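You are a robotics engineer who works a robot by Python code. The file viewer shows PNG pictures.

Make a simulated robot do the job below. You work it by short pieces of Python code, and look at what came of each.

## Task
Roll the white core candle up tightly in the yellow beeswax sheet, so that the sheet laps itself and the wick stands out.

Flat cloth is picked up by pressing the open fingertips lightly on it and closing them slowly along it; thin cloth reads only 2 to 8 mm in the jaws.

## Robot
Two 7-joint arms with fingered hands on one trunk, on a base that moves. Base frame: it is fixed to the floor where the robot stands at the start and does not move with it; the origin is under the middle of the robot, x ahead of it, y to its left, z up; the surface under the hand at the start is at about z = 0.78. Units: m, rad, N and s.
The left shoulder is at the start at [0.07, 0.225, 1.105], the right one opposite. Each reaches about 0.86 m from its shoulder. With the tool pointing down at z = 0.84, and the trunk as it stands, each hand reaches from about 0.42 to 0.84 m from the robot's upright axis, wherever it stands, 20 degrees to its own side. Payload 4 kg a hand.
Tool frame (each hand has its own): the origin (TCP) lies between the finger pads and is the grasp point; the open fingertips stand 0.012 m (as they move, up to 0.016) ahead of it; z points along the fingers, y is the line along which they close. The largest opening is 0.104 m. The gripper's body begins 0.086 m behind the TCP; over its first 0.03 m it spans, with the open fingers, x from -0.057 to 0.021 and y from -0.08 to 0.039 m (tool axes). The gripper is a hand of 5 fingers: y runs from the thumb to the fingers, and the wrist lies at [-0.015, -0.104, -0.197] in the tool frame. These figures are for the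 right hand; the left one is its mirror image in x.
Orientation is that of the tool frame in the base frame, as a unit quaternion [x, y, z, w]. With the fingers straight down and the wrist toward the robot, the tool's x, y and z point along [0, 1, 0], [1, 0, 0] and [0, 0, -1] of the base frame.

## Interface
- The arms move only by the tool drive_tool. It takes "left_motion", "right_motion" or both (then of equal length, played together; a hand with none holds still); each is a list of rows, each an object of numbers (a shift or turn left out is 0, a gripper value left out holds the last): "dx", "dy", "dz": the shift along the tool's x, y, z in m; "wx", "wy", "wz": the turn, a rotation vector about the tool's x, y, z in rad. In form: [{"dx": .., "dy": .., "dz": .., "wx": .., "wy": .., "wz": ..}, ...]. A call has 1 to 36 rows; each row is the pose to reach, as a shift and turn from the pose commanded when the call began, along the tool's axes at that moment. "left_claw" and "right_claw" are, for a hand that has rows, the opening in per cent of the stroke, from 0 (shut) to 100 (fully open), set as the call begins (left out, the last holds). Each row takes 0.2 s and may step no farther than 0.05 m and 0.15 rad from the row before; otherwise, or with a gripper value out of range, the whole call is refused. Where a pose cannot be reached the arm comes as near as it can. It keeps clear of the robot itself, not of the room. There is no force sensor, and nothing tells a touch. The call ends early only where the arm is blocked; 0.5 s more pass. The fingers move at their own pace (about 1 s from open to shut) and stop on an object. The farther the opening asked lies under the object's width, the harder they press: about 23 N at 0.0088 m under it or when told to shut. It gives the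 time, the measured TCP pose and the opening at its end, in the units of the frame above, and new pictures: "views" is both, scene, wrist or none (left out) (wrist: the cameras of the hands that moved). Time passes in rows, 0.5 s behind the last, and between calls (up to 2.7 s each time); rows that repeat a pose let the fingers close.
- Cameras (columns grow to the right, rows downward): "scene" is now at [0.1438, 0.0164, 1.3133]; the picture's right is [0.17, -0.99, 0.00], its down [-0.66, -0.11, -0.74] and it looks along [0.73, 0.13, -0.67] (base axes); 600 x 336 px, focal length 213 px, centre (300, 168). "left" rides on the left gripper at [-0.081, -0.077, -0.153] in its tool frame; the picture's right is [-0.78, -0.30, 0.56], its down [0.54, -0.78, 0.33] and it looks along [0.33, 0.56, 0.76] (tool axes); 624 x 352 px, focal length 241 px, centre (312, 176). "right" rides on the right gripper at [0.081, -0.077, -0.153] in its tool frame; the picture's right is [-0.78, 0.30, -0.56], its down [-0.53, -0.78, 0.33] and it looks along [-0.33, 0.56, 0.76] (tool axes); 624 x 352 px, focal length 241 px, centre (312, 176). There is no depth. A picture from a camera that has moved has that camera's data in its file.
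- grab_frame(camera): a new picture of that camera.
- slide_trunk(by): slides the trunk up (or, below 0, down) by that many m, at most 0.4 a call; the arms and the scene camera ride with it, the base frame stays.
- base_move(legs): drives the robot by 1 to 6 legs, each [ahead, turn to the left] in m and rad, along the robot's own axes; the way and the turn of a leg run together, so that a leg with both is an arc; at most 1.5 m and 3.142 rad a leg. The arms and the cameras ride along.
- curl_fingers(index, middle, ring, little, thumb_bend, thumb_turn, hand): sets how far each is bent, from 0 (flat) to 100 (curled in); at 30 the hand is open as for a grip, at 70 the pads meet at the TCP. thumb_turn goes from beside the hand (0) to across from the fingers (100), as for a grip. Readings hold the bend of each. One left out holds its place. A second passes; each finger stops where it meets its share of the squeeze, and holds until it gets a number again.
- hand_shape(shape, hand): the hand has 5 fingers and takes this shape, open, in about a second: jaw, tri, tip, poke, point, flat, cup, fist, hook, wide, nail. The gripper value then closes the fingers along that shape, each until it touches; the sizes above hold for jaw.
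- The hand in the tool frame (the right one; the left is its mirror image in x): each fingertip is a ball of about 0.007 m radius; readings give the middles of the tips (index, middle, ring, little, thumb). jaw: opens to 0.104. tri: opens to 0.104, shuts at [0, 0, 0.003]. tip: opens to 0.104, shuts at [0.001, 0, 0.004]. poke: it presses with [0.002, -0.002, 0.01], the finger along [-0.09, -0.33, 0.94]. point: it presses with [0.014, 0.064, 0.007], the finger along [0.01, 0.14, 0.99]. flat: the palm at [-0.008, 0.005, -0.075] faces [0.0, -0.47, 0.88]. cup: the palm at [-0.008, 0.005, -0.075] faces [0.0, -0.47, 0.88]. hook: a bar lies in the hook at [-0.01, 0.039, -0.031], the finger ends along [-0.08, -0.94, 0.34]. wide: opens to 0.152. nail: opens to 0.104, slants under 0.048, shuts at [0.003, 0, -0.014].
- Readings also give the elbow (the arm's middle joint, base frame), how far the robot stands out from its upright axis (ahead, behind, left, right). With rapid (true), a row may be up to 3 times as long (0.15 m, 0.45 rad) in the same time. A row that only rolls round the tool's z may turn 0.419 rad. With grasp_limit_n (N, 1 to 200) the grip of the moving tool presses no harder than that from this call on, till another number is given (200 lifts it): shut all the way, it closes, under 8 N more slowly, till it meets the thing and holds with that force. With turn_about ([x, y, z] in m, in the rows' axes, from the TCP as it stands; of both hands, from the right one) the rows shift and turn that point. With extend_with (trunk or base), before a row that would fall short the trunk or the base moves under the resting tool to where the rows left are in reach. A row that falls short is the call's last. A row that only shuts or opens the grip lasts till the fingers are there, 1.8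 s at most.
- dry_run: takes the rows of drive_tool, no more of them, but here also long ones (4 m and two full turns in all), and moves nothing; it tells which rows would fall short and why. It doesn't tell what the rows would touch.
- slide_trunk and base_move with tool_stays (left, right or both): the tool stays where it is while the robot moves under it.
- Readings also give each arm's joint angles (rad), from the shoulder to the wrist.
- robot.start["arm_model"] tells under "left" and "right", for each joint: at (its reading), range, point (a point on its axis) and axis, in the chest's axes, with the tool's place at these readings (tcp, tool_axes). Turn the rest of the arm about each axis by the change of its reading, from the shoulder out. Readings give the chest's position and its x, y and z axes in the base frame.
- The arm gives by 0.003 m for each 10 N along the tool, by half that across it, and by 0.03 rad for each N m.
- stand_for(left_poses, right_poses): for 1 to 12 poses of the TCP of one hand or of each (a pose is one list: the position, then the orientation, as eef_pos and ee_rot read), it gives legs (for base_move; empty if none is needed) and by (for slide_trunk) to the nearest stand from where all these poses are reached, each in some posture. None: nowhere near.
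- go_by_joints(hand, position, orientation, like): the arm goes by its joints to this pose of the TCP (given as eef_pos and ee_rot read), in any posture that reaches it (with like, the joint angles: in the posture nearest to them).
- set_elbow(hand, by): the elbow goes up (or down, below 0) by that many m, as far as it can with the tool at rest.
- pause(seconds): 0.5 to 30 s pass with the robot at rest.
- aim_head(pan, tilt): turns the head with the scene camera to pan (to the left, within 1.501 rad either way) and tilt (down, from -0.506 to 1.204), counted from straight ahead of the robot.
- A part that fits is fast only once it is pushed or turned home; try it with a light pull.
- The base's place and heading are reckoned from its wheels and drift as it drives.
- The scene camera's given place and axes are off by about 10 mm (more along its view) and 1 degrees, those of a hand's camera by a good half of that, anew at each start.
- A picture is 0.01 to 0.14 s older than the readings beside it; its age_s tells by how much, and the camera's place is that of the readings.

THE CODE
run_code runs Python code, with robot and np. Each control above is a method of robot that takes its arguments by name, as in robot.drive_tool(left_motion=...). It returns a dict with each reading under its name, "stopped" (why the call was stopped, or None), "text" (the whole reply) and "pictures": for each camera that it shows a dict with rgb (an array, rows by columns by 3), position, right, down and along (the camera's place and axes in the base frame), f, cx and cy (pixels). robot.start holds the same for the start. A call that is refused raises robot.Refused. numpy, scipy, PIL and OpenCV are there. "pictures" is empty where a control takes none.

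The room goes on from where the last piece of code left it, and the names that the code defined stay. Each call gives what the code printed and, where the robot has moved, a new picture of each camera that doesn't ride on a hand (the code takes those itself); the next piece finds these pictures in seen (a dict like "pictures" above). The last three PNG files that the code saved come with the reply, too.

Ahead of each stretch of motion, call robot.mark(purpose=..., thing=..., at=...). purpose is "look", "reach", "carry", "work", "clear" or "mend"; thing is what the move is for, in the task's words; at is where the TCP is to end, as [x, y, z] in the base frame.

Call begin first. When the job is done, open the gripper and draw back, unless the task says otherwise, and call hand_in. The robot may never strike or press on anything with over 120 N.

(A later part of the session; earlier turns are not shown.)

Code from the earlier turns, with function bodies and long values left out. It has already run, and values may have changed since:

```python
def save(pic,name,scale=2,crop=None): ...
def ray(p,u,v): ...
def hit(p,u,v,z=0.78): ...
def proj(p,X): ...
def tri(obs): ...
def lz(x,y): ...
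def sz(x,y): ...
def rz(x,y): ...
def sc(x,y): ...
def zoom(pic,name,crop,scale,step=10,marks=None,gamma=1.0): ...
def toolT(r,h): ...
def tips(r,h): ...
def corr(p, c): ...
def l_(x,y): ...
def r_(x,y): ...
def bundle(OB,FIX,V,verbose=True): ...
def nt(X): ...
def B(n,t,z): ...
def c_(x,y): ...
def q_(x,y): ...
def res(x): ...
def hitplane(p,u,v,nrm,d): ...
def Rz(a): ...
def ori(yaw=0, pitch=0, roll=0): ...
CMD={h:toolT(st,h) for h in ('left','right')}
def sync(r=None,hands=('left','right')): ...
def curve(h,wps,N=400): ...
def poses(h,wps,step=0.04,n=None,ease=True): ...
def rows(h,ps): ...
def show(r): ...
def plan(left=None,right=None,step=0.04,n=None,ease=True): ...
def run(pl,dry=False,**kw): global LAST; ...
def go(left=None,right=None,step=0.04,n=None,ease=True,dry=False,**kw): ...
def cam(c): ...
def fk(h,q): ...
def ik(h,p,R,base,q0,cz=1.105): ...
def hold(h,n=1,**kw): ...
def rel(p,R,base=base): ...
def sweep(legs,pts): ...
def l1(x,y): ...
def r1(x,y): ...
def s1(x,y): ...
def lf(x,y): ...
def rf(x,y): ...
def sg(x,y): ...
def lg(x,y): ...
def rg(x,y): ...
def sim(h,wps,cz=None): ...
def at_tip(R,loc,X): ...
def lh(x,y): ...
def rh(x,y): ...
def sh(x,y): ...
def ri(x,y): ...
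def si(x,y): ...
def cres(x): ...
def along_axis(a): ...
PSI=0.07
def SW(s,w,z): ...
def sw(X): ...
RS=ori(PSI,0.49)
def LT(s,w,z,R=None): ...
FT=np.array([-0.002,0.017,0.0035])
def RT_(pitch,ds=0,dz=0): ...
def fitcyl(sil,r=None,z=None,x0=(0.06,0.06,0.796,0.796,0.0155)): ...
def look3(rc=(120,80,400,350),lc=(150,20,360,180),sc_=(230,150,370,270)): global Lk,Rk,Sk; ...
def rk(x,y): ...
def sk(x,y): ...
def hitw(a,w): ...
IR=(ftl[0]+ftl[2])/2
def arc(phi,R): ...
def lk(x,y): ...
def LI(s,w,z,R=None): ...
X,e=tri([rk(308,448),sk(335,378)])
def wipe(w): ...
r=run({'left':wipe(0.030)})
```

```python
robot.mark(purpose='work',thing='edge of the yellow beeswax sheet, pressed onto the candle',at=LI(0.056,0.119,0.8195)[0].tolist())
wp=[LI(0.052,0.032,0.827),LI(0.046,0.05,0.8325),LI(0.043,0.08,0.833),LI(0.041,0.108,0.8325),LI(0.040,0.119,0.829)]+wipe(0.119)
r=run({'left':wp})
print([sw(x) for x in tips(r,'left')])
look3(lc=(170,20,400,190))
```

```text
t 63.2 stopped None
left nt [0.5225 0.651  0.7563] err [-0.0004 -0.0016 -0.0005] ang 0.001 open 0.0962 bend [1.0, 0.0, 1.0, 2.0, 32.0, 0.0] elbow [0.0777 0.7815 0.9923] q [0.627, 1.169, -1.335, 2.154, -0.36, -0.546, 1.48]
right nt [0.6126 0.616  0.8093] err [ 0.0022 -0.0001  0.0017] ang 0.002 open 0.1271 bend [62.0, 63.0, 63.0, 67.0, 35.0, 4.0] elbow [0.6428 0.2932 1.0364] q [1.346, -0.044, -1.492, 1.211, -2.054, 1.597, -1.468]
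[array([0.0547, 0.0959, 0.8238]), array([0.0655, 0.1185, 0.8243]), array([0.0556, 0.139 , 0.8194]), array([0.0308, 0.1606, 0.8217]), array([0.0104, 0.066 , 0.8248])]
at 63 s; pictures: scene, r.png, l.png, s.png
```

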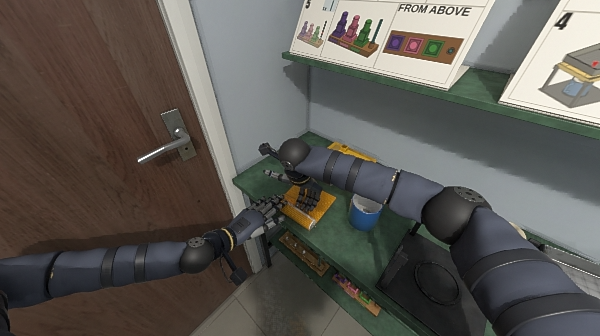

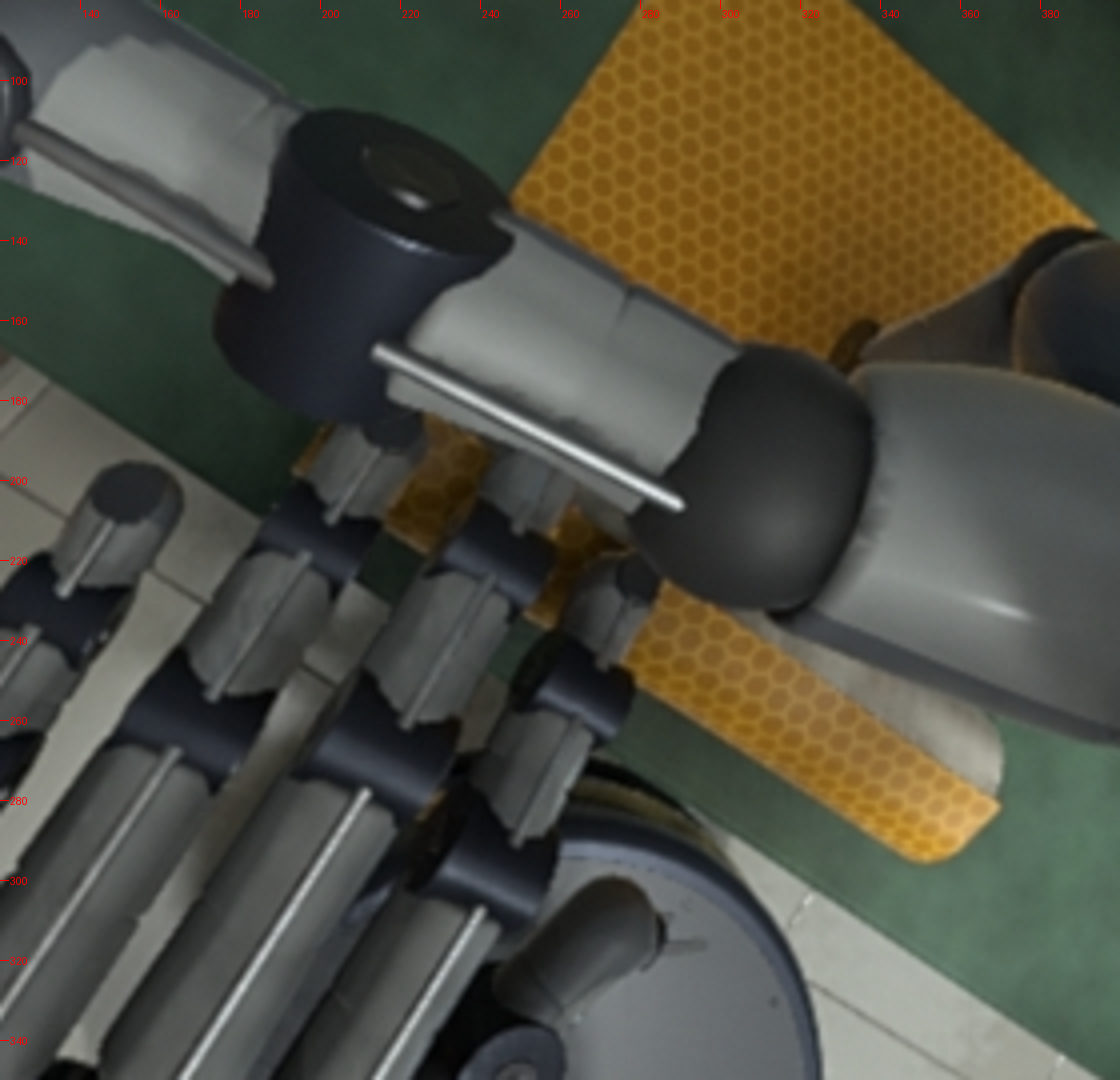

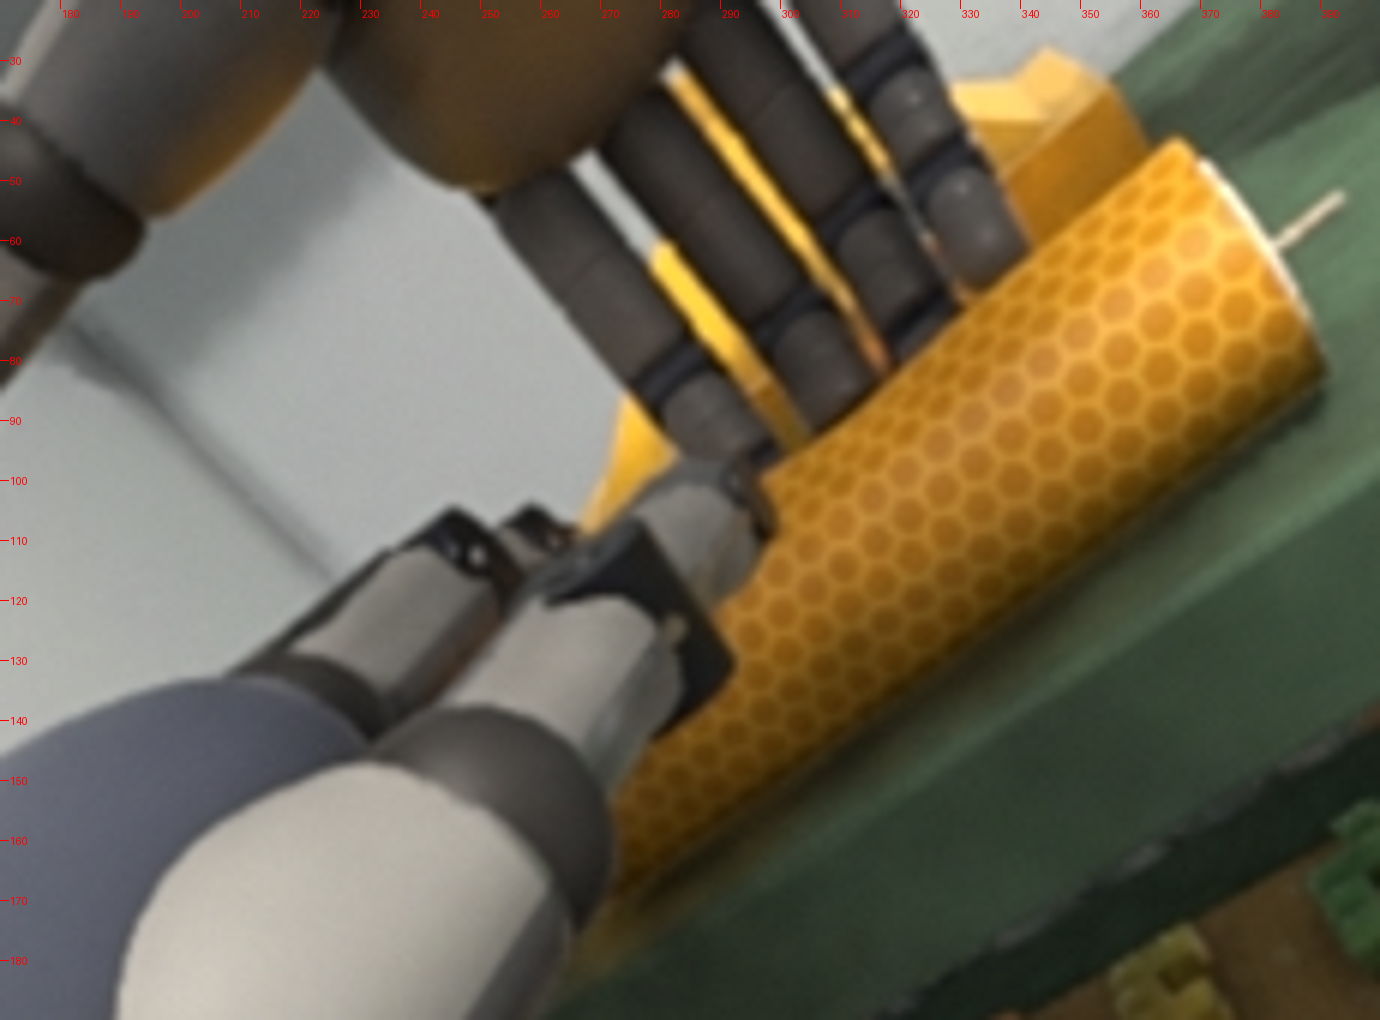

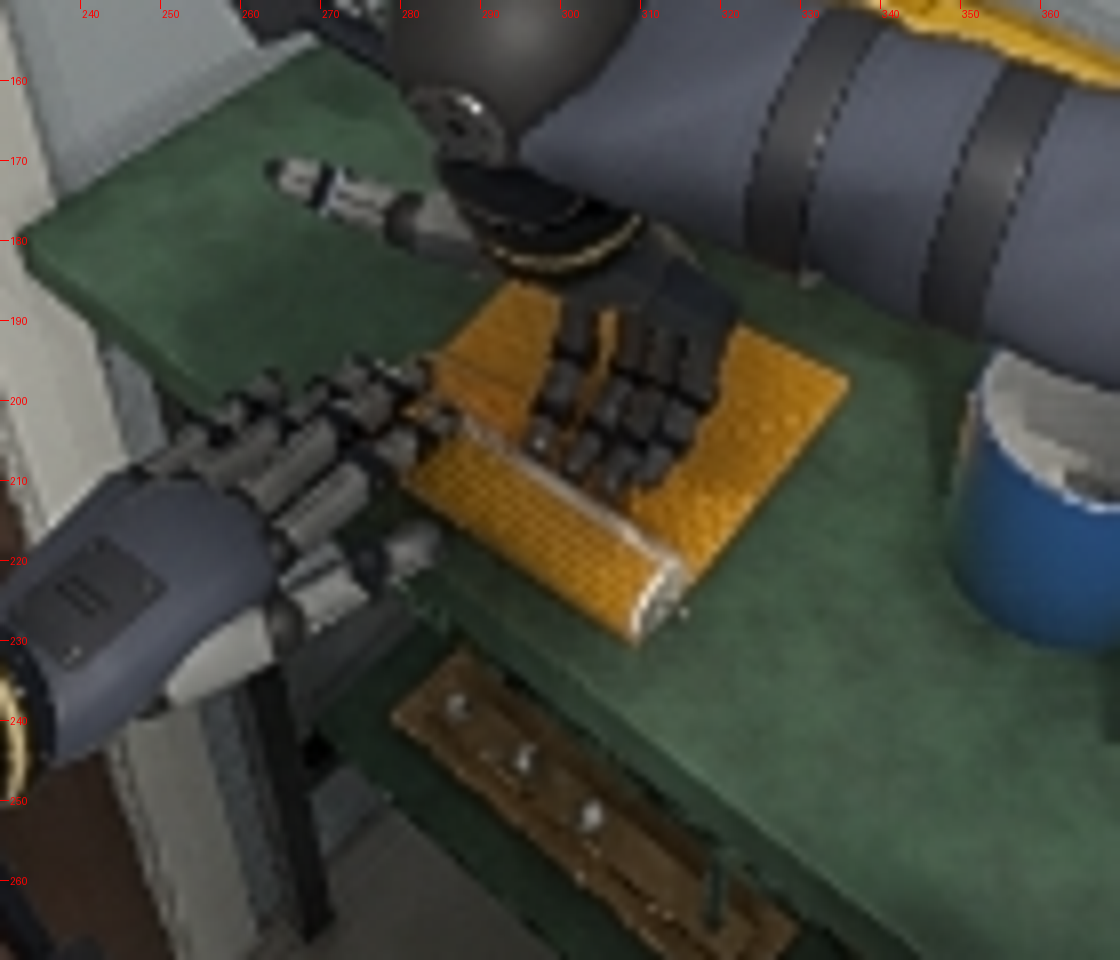

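```python
def RF_(s,w,z,pitch=-0.25,yaw=None):
    R=ori(PSI+0.044 if yaw is None else yaw,pitch);return (at_tip(R,FT,SW(s,w,z)),R)
print(sw(CMD['right'][0]+CMD['right'][1]@FT))
wr=[RF_(0.090,0.067,0.812,-0.4),RF_(0.125,0.095,0.815,-0.3),RF_(0.148,0.113,0.800),RF_(0.150,0.115,0.7838)]
sim('right',wr)
r=go(right=wr,dry=True,step=0.02)
```

```text
[0.0816 0.0647 0.7978]
[0.6672 0.6642 0.815 ] [ 1.4  -0.19 -1.53  0.87 -2.13  1.49 -1.62] 0.0 elbow [0.6129 0.3339 1.0542] wrist [0.6204 0.6438 1.0329]
[0.6739 0.6709 0.7914] [ 1.36 -0.23 -1.56  0.78 -2.15  1.43 -1.64] 0.0 elbow [0.6012 0.3422 1.0439] wrist [0.6234 0.6501 1.0084]
every row is in reach
right fingertips at the last pose, as now bent (base frame): [[0.847, 0.467, 0.784], [0.844, 0.45, 0.785], [0.842, 0.434, 0.788], [0.84, 0.419, 0.801], [0.837, 0.572, 0.88]]
at 63 s; pictures: scene
```

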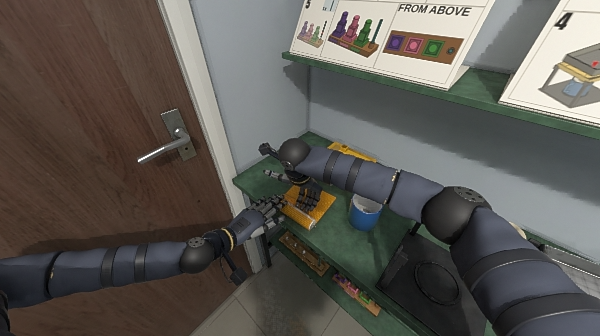

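```python
robot.mark(purpose='reach',thing='far part of the yellow beeswax sheet',at=wr[-1][0].tolist())
r=go(right=wr,left=[LI(0.0562,0.119,0.818)],step=0.02)
print([sw(x) for x in tips(r,'right')])
look3(rc=(100,100,400,350),lc=(170,20,400,190))
```

```text
t 65.0 stopped None
left nt [0.5222 0.6507 0.7558] err [-0.0007 -0.0019  0.0005] ang 0.002 open 0.0962 bend [1.0, 0.0, 0.0, 1.0, 32.0, 0.0] elbow [0.0742 0.782  0.9889] q [0.632, 1.171, -1.337, 2.157, -0.347, -0.548, 1.471]
right nt [0.6767 0.6702 0.7952] err [ 0.0028 -0.0008  0.0038] ang 0.011 open 0.1264 bend [64.0, 63.0, 63.0, 67.0, 35.0, 4.0] elbow [0.5978 0.342  1.0504] q [1.391, -0.248, -1.59, 0.749, -2.114, 1.417, -1.651]
[array([0.15  , 0.122 , 0.7882]), array([0.1536, 0.1058, 0.7876]), array([0.155 , 0.0891, 0.791 ]), array([0.1561, 0.0726, 0.8033]), array([0.1212, 0.223 , 0.8825])]
at 65 s; pictures: scene, r.png, l.png, s.png
```

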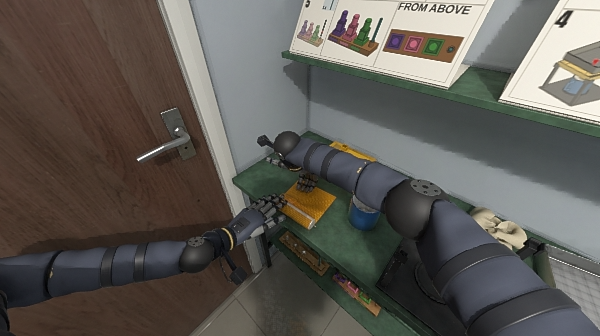

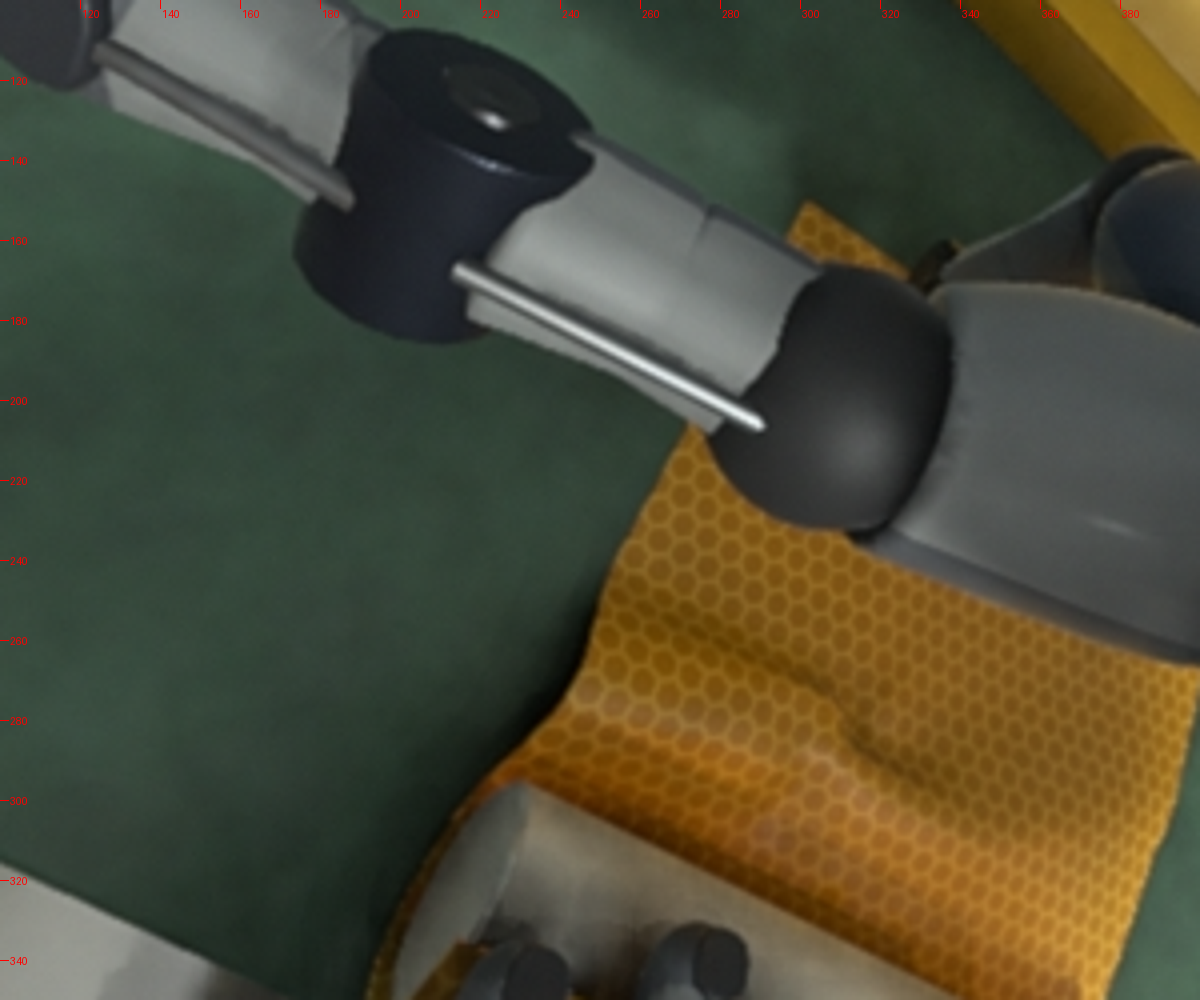

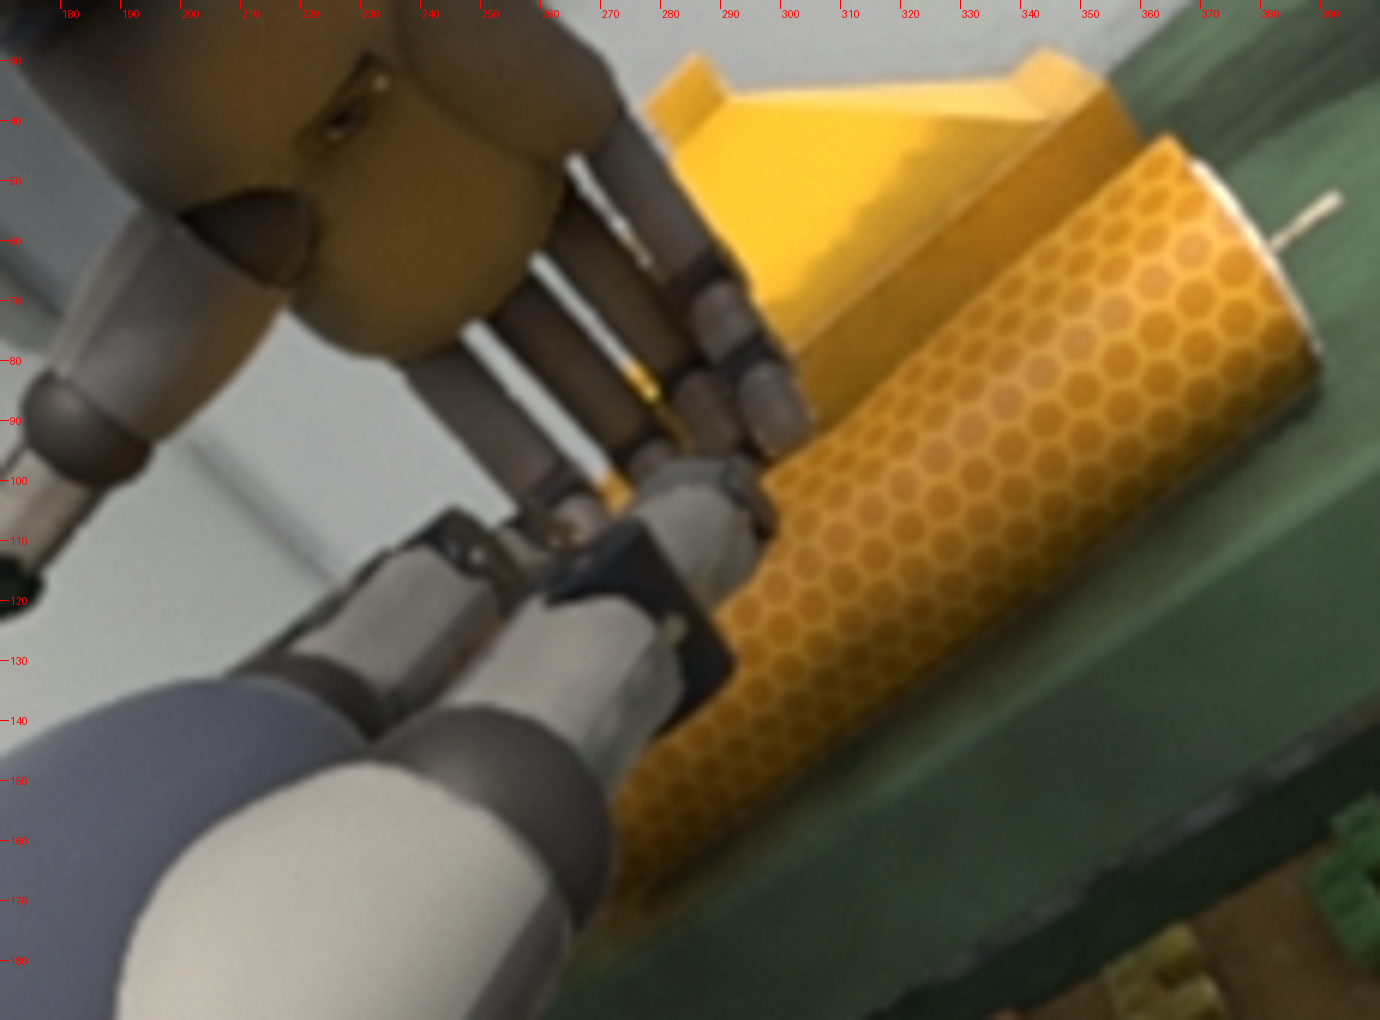

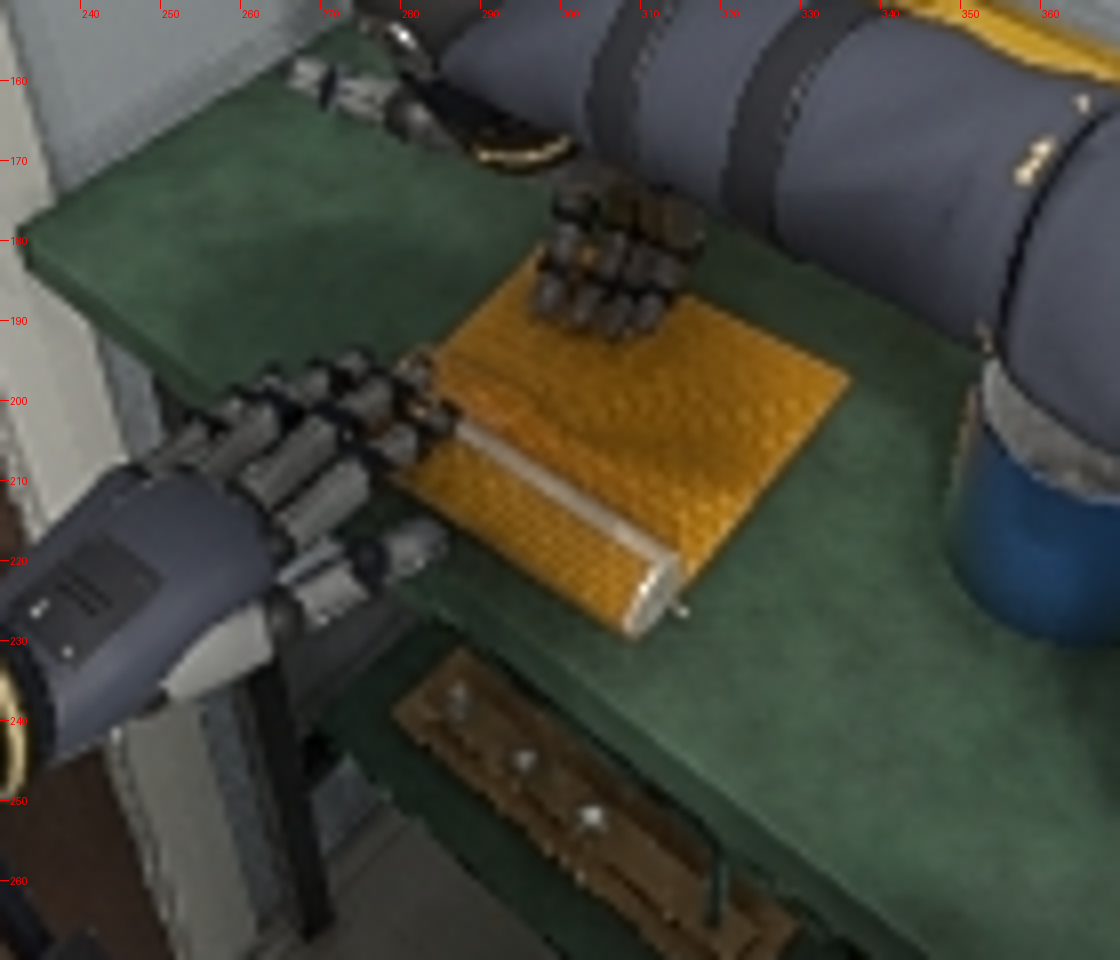

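```python
robot.mark(purpose='work',thing='yellow beeswax sheet, smoothed flat',at=RF_(0.161,0.114,0.7838)[0].tolist())
r=run({'right':[RF_(0.153,0.115,0.7838),RF_(0.157,0.1145,0.7838),RF_(0.1605,0.114,0.7838)]})
print([sw(x) for x in tips(r,'right')])
look3(rc=(100,100,400,350),lc=(170,20,400,190))
```

```text
t 66.1 stopped None
left nt [0.5221 0.651  0.7556] err [-0.0008 -0.0016  0.0003] ang 0.001 open 0.0962 bend [1.0, 0.0, 0.0, 1.0, 32.0, 0.0] elbow [0.0742 0.782  0.9889] q [0.632, 1.171, -1.337, 2.157, -0.347, -0.548, 1.471]
right nt [0.684  0.6708 0.7951] err [-0.0004  0.0001  0.0037] ang 0.007 open 0.1252 bend [67.0, 64.0, 63.0, 67.0, 35.0, 4.0] elbow [0.5972 0.3422 1.0472] q [1.391, -0.257, -1.588, 0.707, -2.107, 1.401, -1.682]
[array([0.1544, 0.122 , 0.7894]), array([0.16  , 0.1058, 0.7882]), array([0.1625, 0.0893, 0.7909]), array([0.1637, 0.0728, 0.8033]), array([0.1285, 0.2233, 0.8822])]
at 66 s; pictures: scene, r.png, l.png, s.png
```

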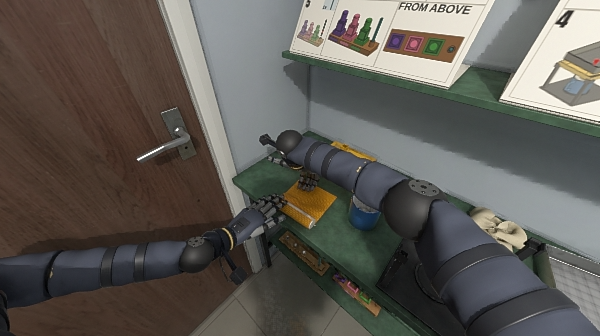

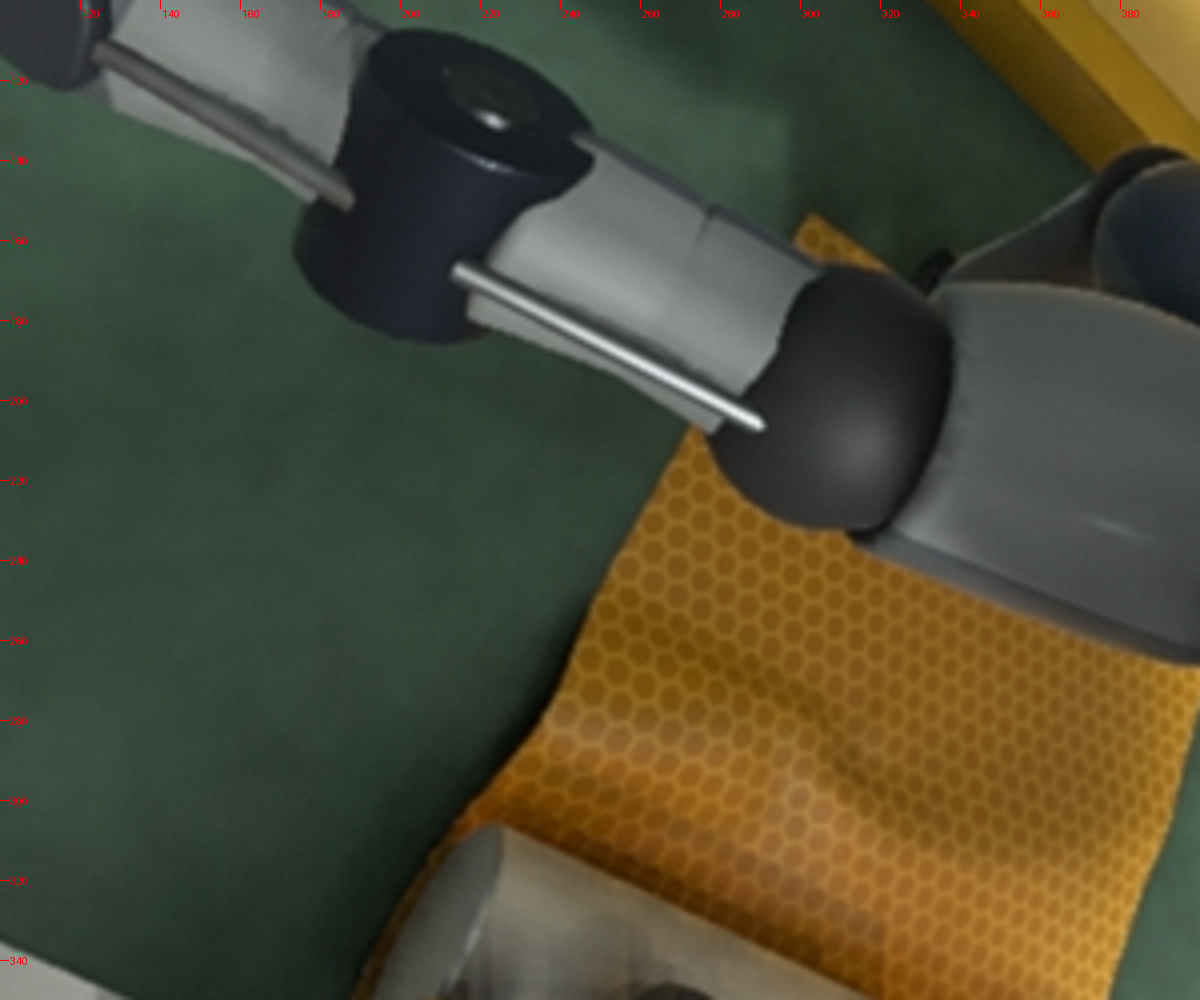

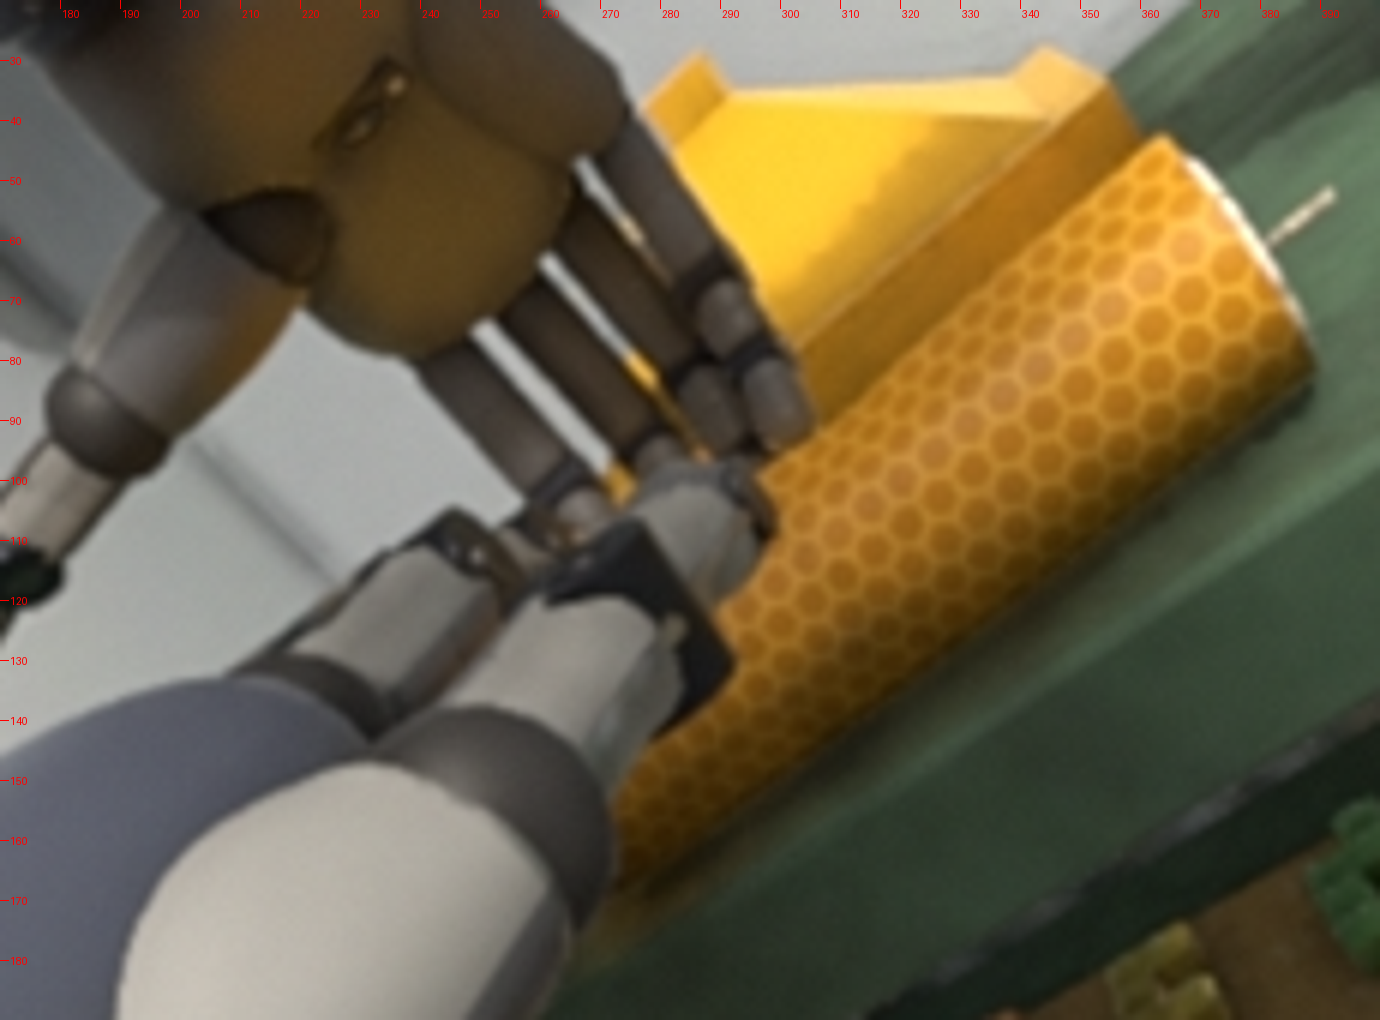

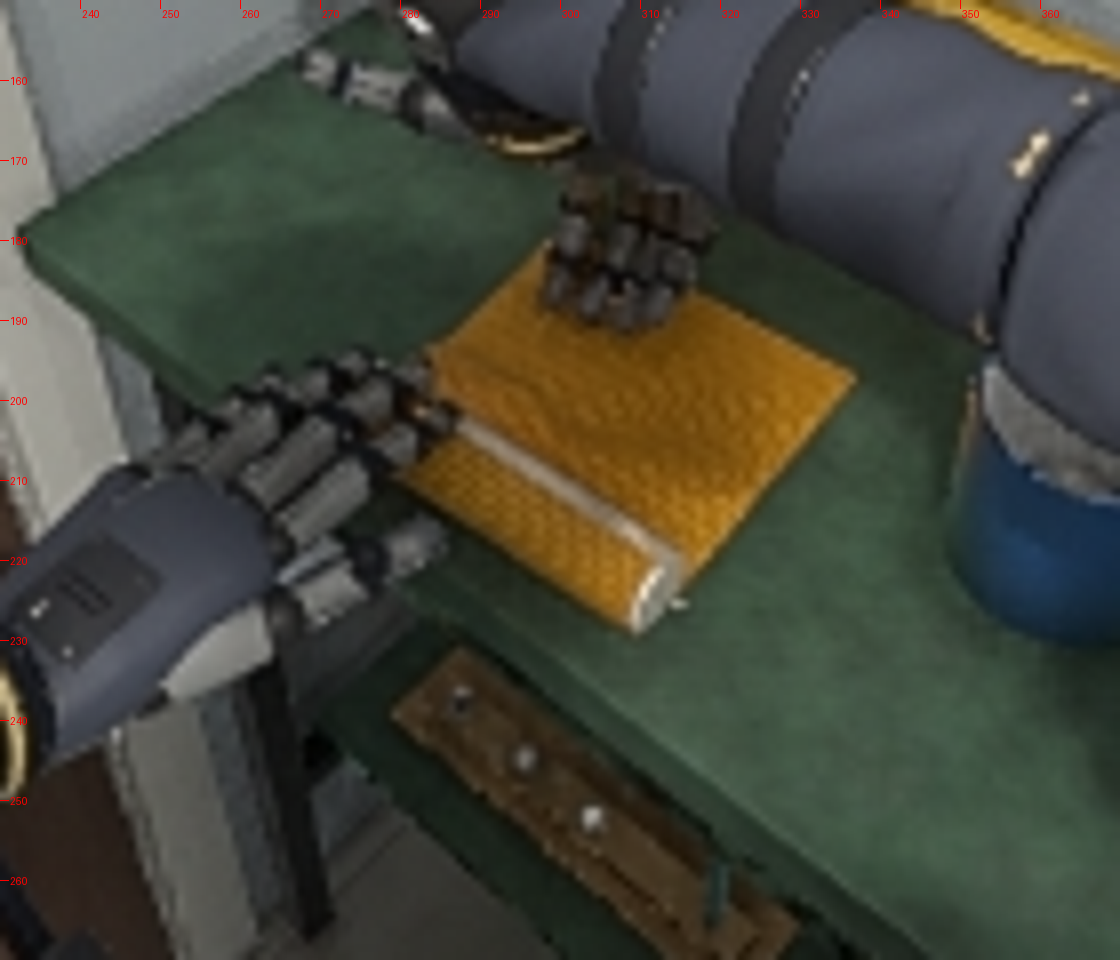

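```python
robot.mark(purpose='clear',thing='yellow beeswax sheet',at=B(0.715,0.56,0.935).tolist())
wr=[RF_(0.161,0.114,0.805),RF_(0.165,0.085,0.87),(B(0.715,0.56,0.935),ori(0.25,-0.25))]
pr=poses('right',wr,n=9)
wl=[CMD['left']]*1+[LI(0.052,0.118,0.8255),LI(0.046,0.105,0.8305),LI(0.043,0.085,0.8305),LI(0.043,0.075,0.826),LI(0.047,0.074,0.8225),LI(0.052,0.074,0.8205),LI(0.055,0.074,0.8185),LI(0.0565,0.074,0.817)]
r=run({'left':wl,'right':pr})
print([sw(x) for x in tips(r,'left')])
look3(rc=(100,100,400,350),lc=(170,20,400,190))
```

```text
t 68.4 stopped None
left nt [0.5263 0.6072 0.7539] err [-0.0001 -0.0005 -0.0004] ang 0.001 open 0.0962 bend [1.0, 0.0, 0.0, 1.0, 32.0, 0.0] elbow [0.0945 0.7732 0.9696] q [0.606, 1.079, -1.37, 2.21, -0.375, -0.688, 1.435]
right nt [0.7163 0.5583 0.936 ] err [ 0.0013 -0.0017  0.001 ] ang 0.004 open 0.1275 bend [62.0, 63.0, 63.0, 67.0, 35.0, 4.0] elbow [0.6934 0.2254 1.1116] q [1.569, 0.209, -1.433, 1.374, -1.991, 1.651, -1.726]
[array([0.0554, 0.0519, 0.8214]), array([0.0662, 0.0745, 0.8219]), array([0.0569, 0.096 , 0.8212]), array([0.0315, 0.1166, 0.8193]), array([0.0111, 0.022 , 0.8224])]
at 68 s; pictures: scene, r.png, l.png, s.png
```

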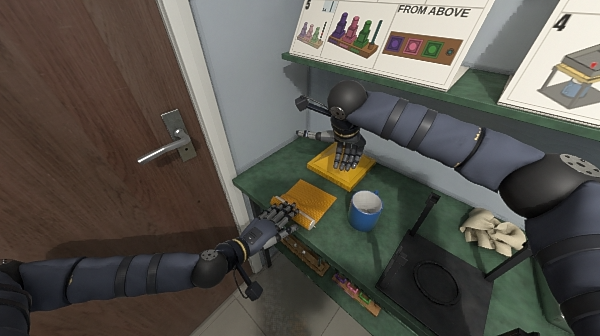

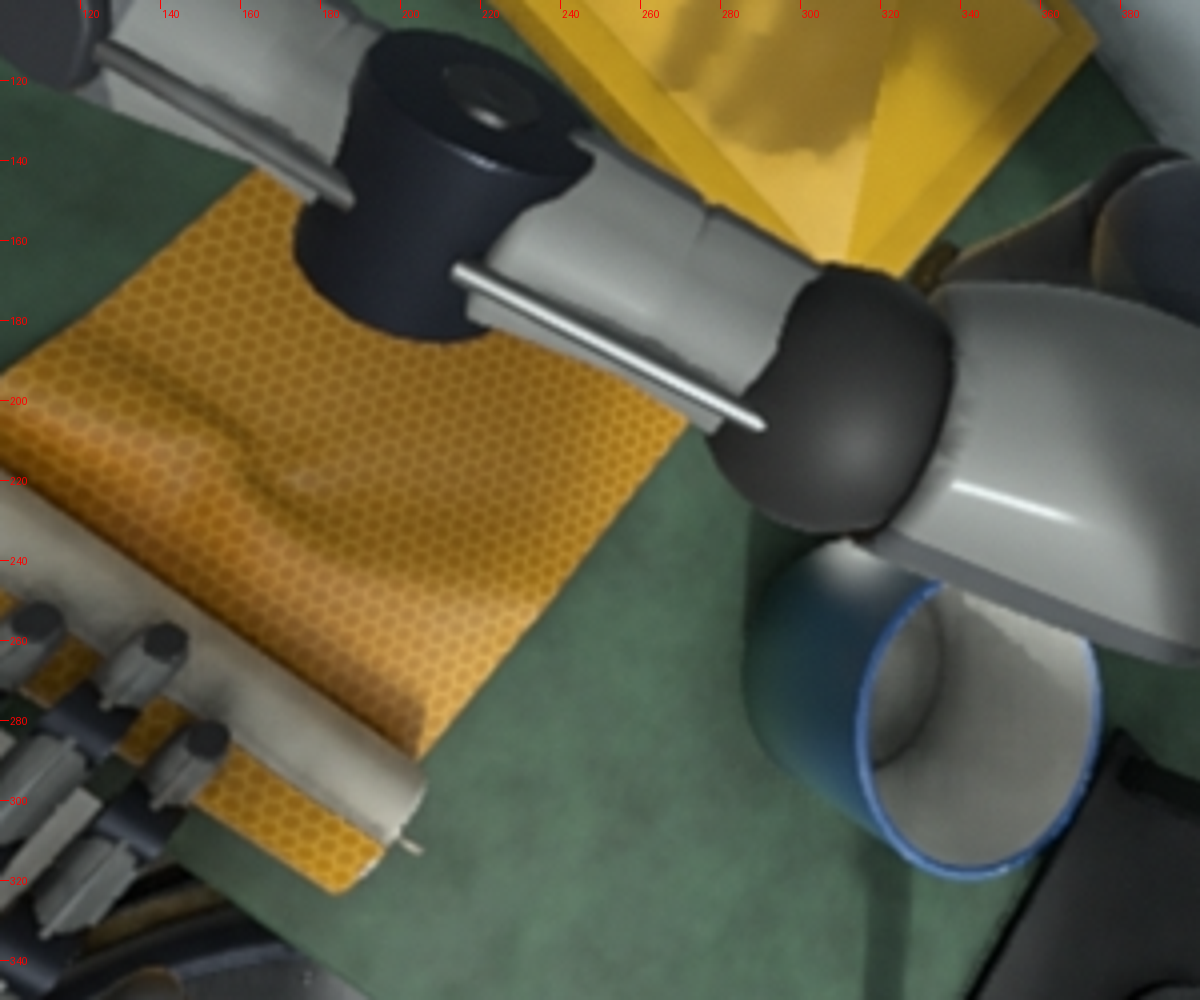

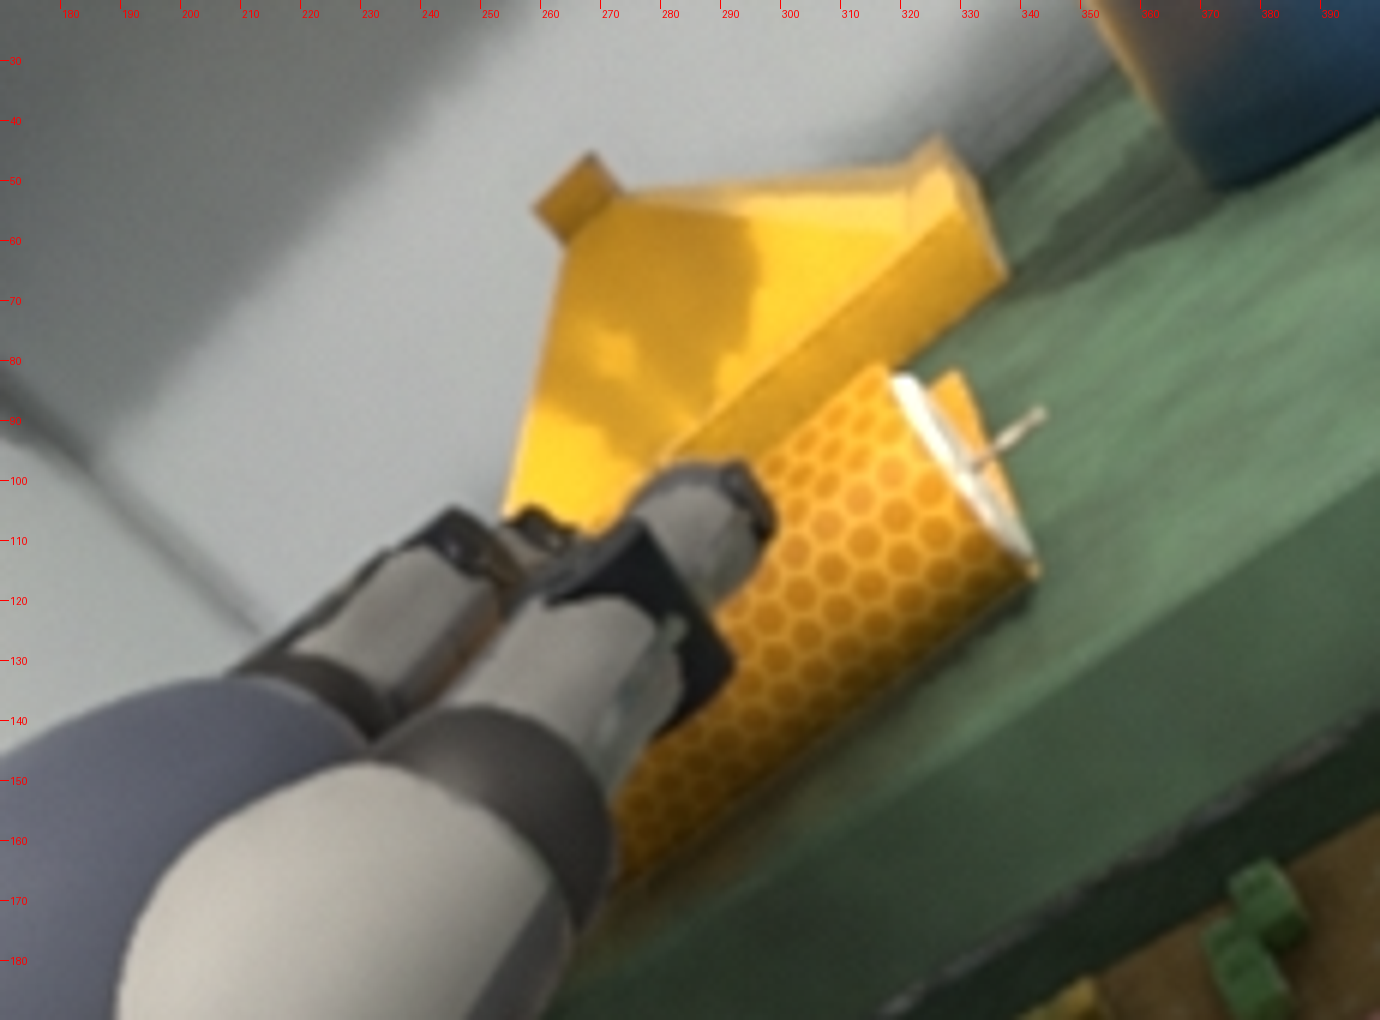

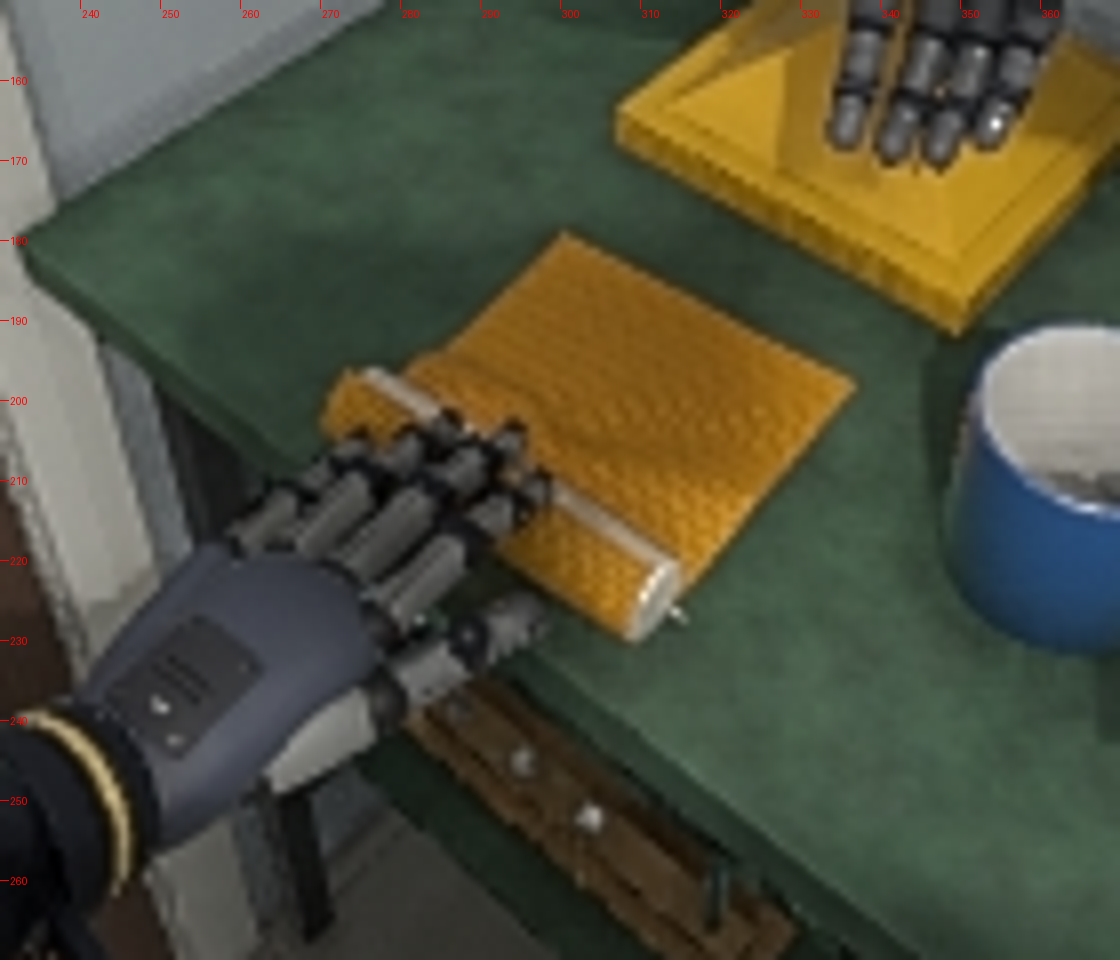

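```python
robot.mark(purpose='work',thing='white core candle, rolled up in the beeswax sheet',at=LI(0.196,0.074,0.81)[0].tolist())
r=run({'left':[LI(0.058,0.074,0.8148),LI(0.064,0.074,0.8145),LI(0.073,0.074,0.814),LI(0.083,0.074,0.8137),LI(0.093,0.074,0.8134),LI(0.101,0.074,0.8131)]})
print([sw(x) for x in tips(r,'left')])
look3(rc=(40,130,300,350),lc=(220,40,400,200))
```

```text
t 70.1 stopped None
left nt [0.5716 0.6108 0.7505] err [ 0.0009 -0.0001  0.0001] ang 0.004 open 0.0962 bend [1.0, 0.0, 0.0, 0.0, 32.0, 0.0] elbow [0.1283 0.7692 0.9527] q [0.682, 0.965, -1.368, 2.091, -0.276, -0.675, 1.363]
right nt [0.716  0.5586 0.9361] err [ 0.001  -0.0014  0.0011] ang 0.004 open 0.1275 bend [62.0, 63.0, 63.0, 67.0, 35.0, 4.0] elbow [0.6909 0.2223 1.1125] q [1.569, 0.208, -1.433, 1.37, -1.991, 1.651, -1.728]
[array([0.1008, 0.0515, 0.8176]), array([0.1115, 0.0746, 0.8187]), array([0.1026, 0.0947, 0.8163]), array([0.0785, 0.1177, 0.8166]), array([0.0564, 0.0221, 0.819 ])]
at 70 s; pictures: scene, r.png, l.png, s.png
```

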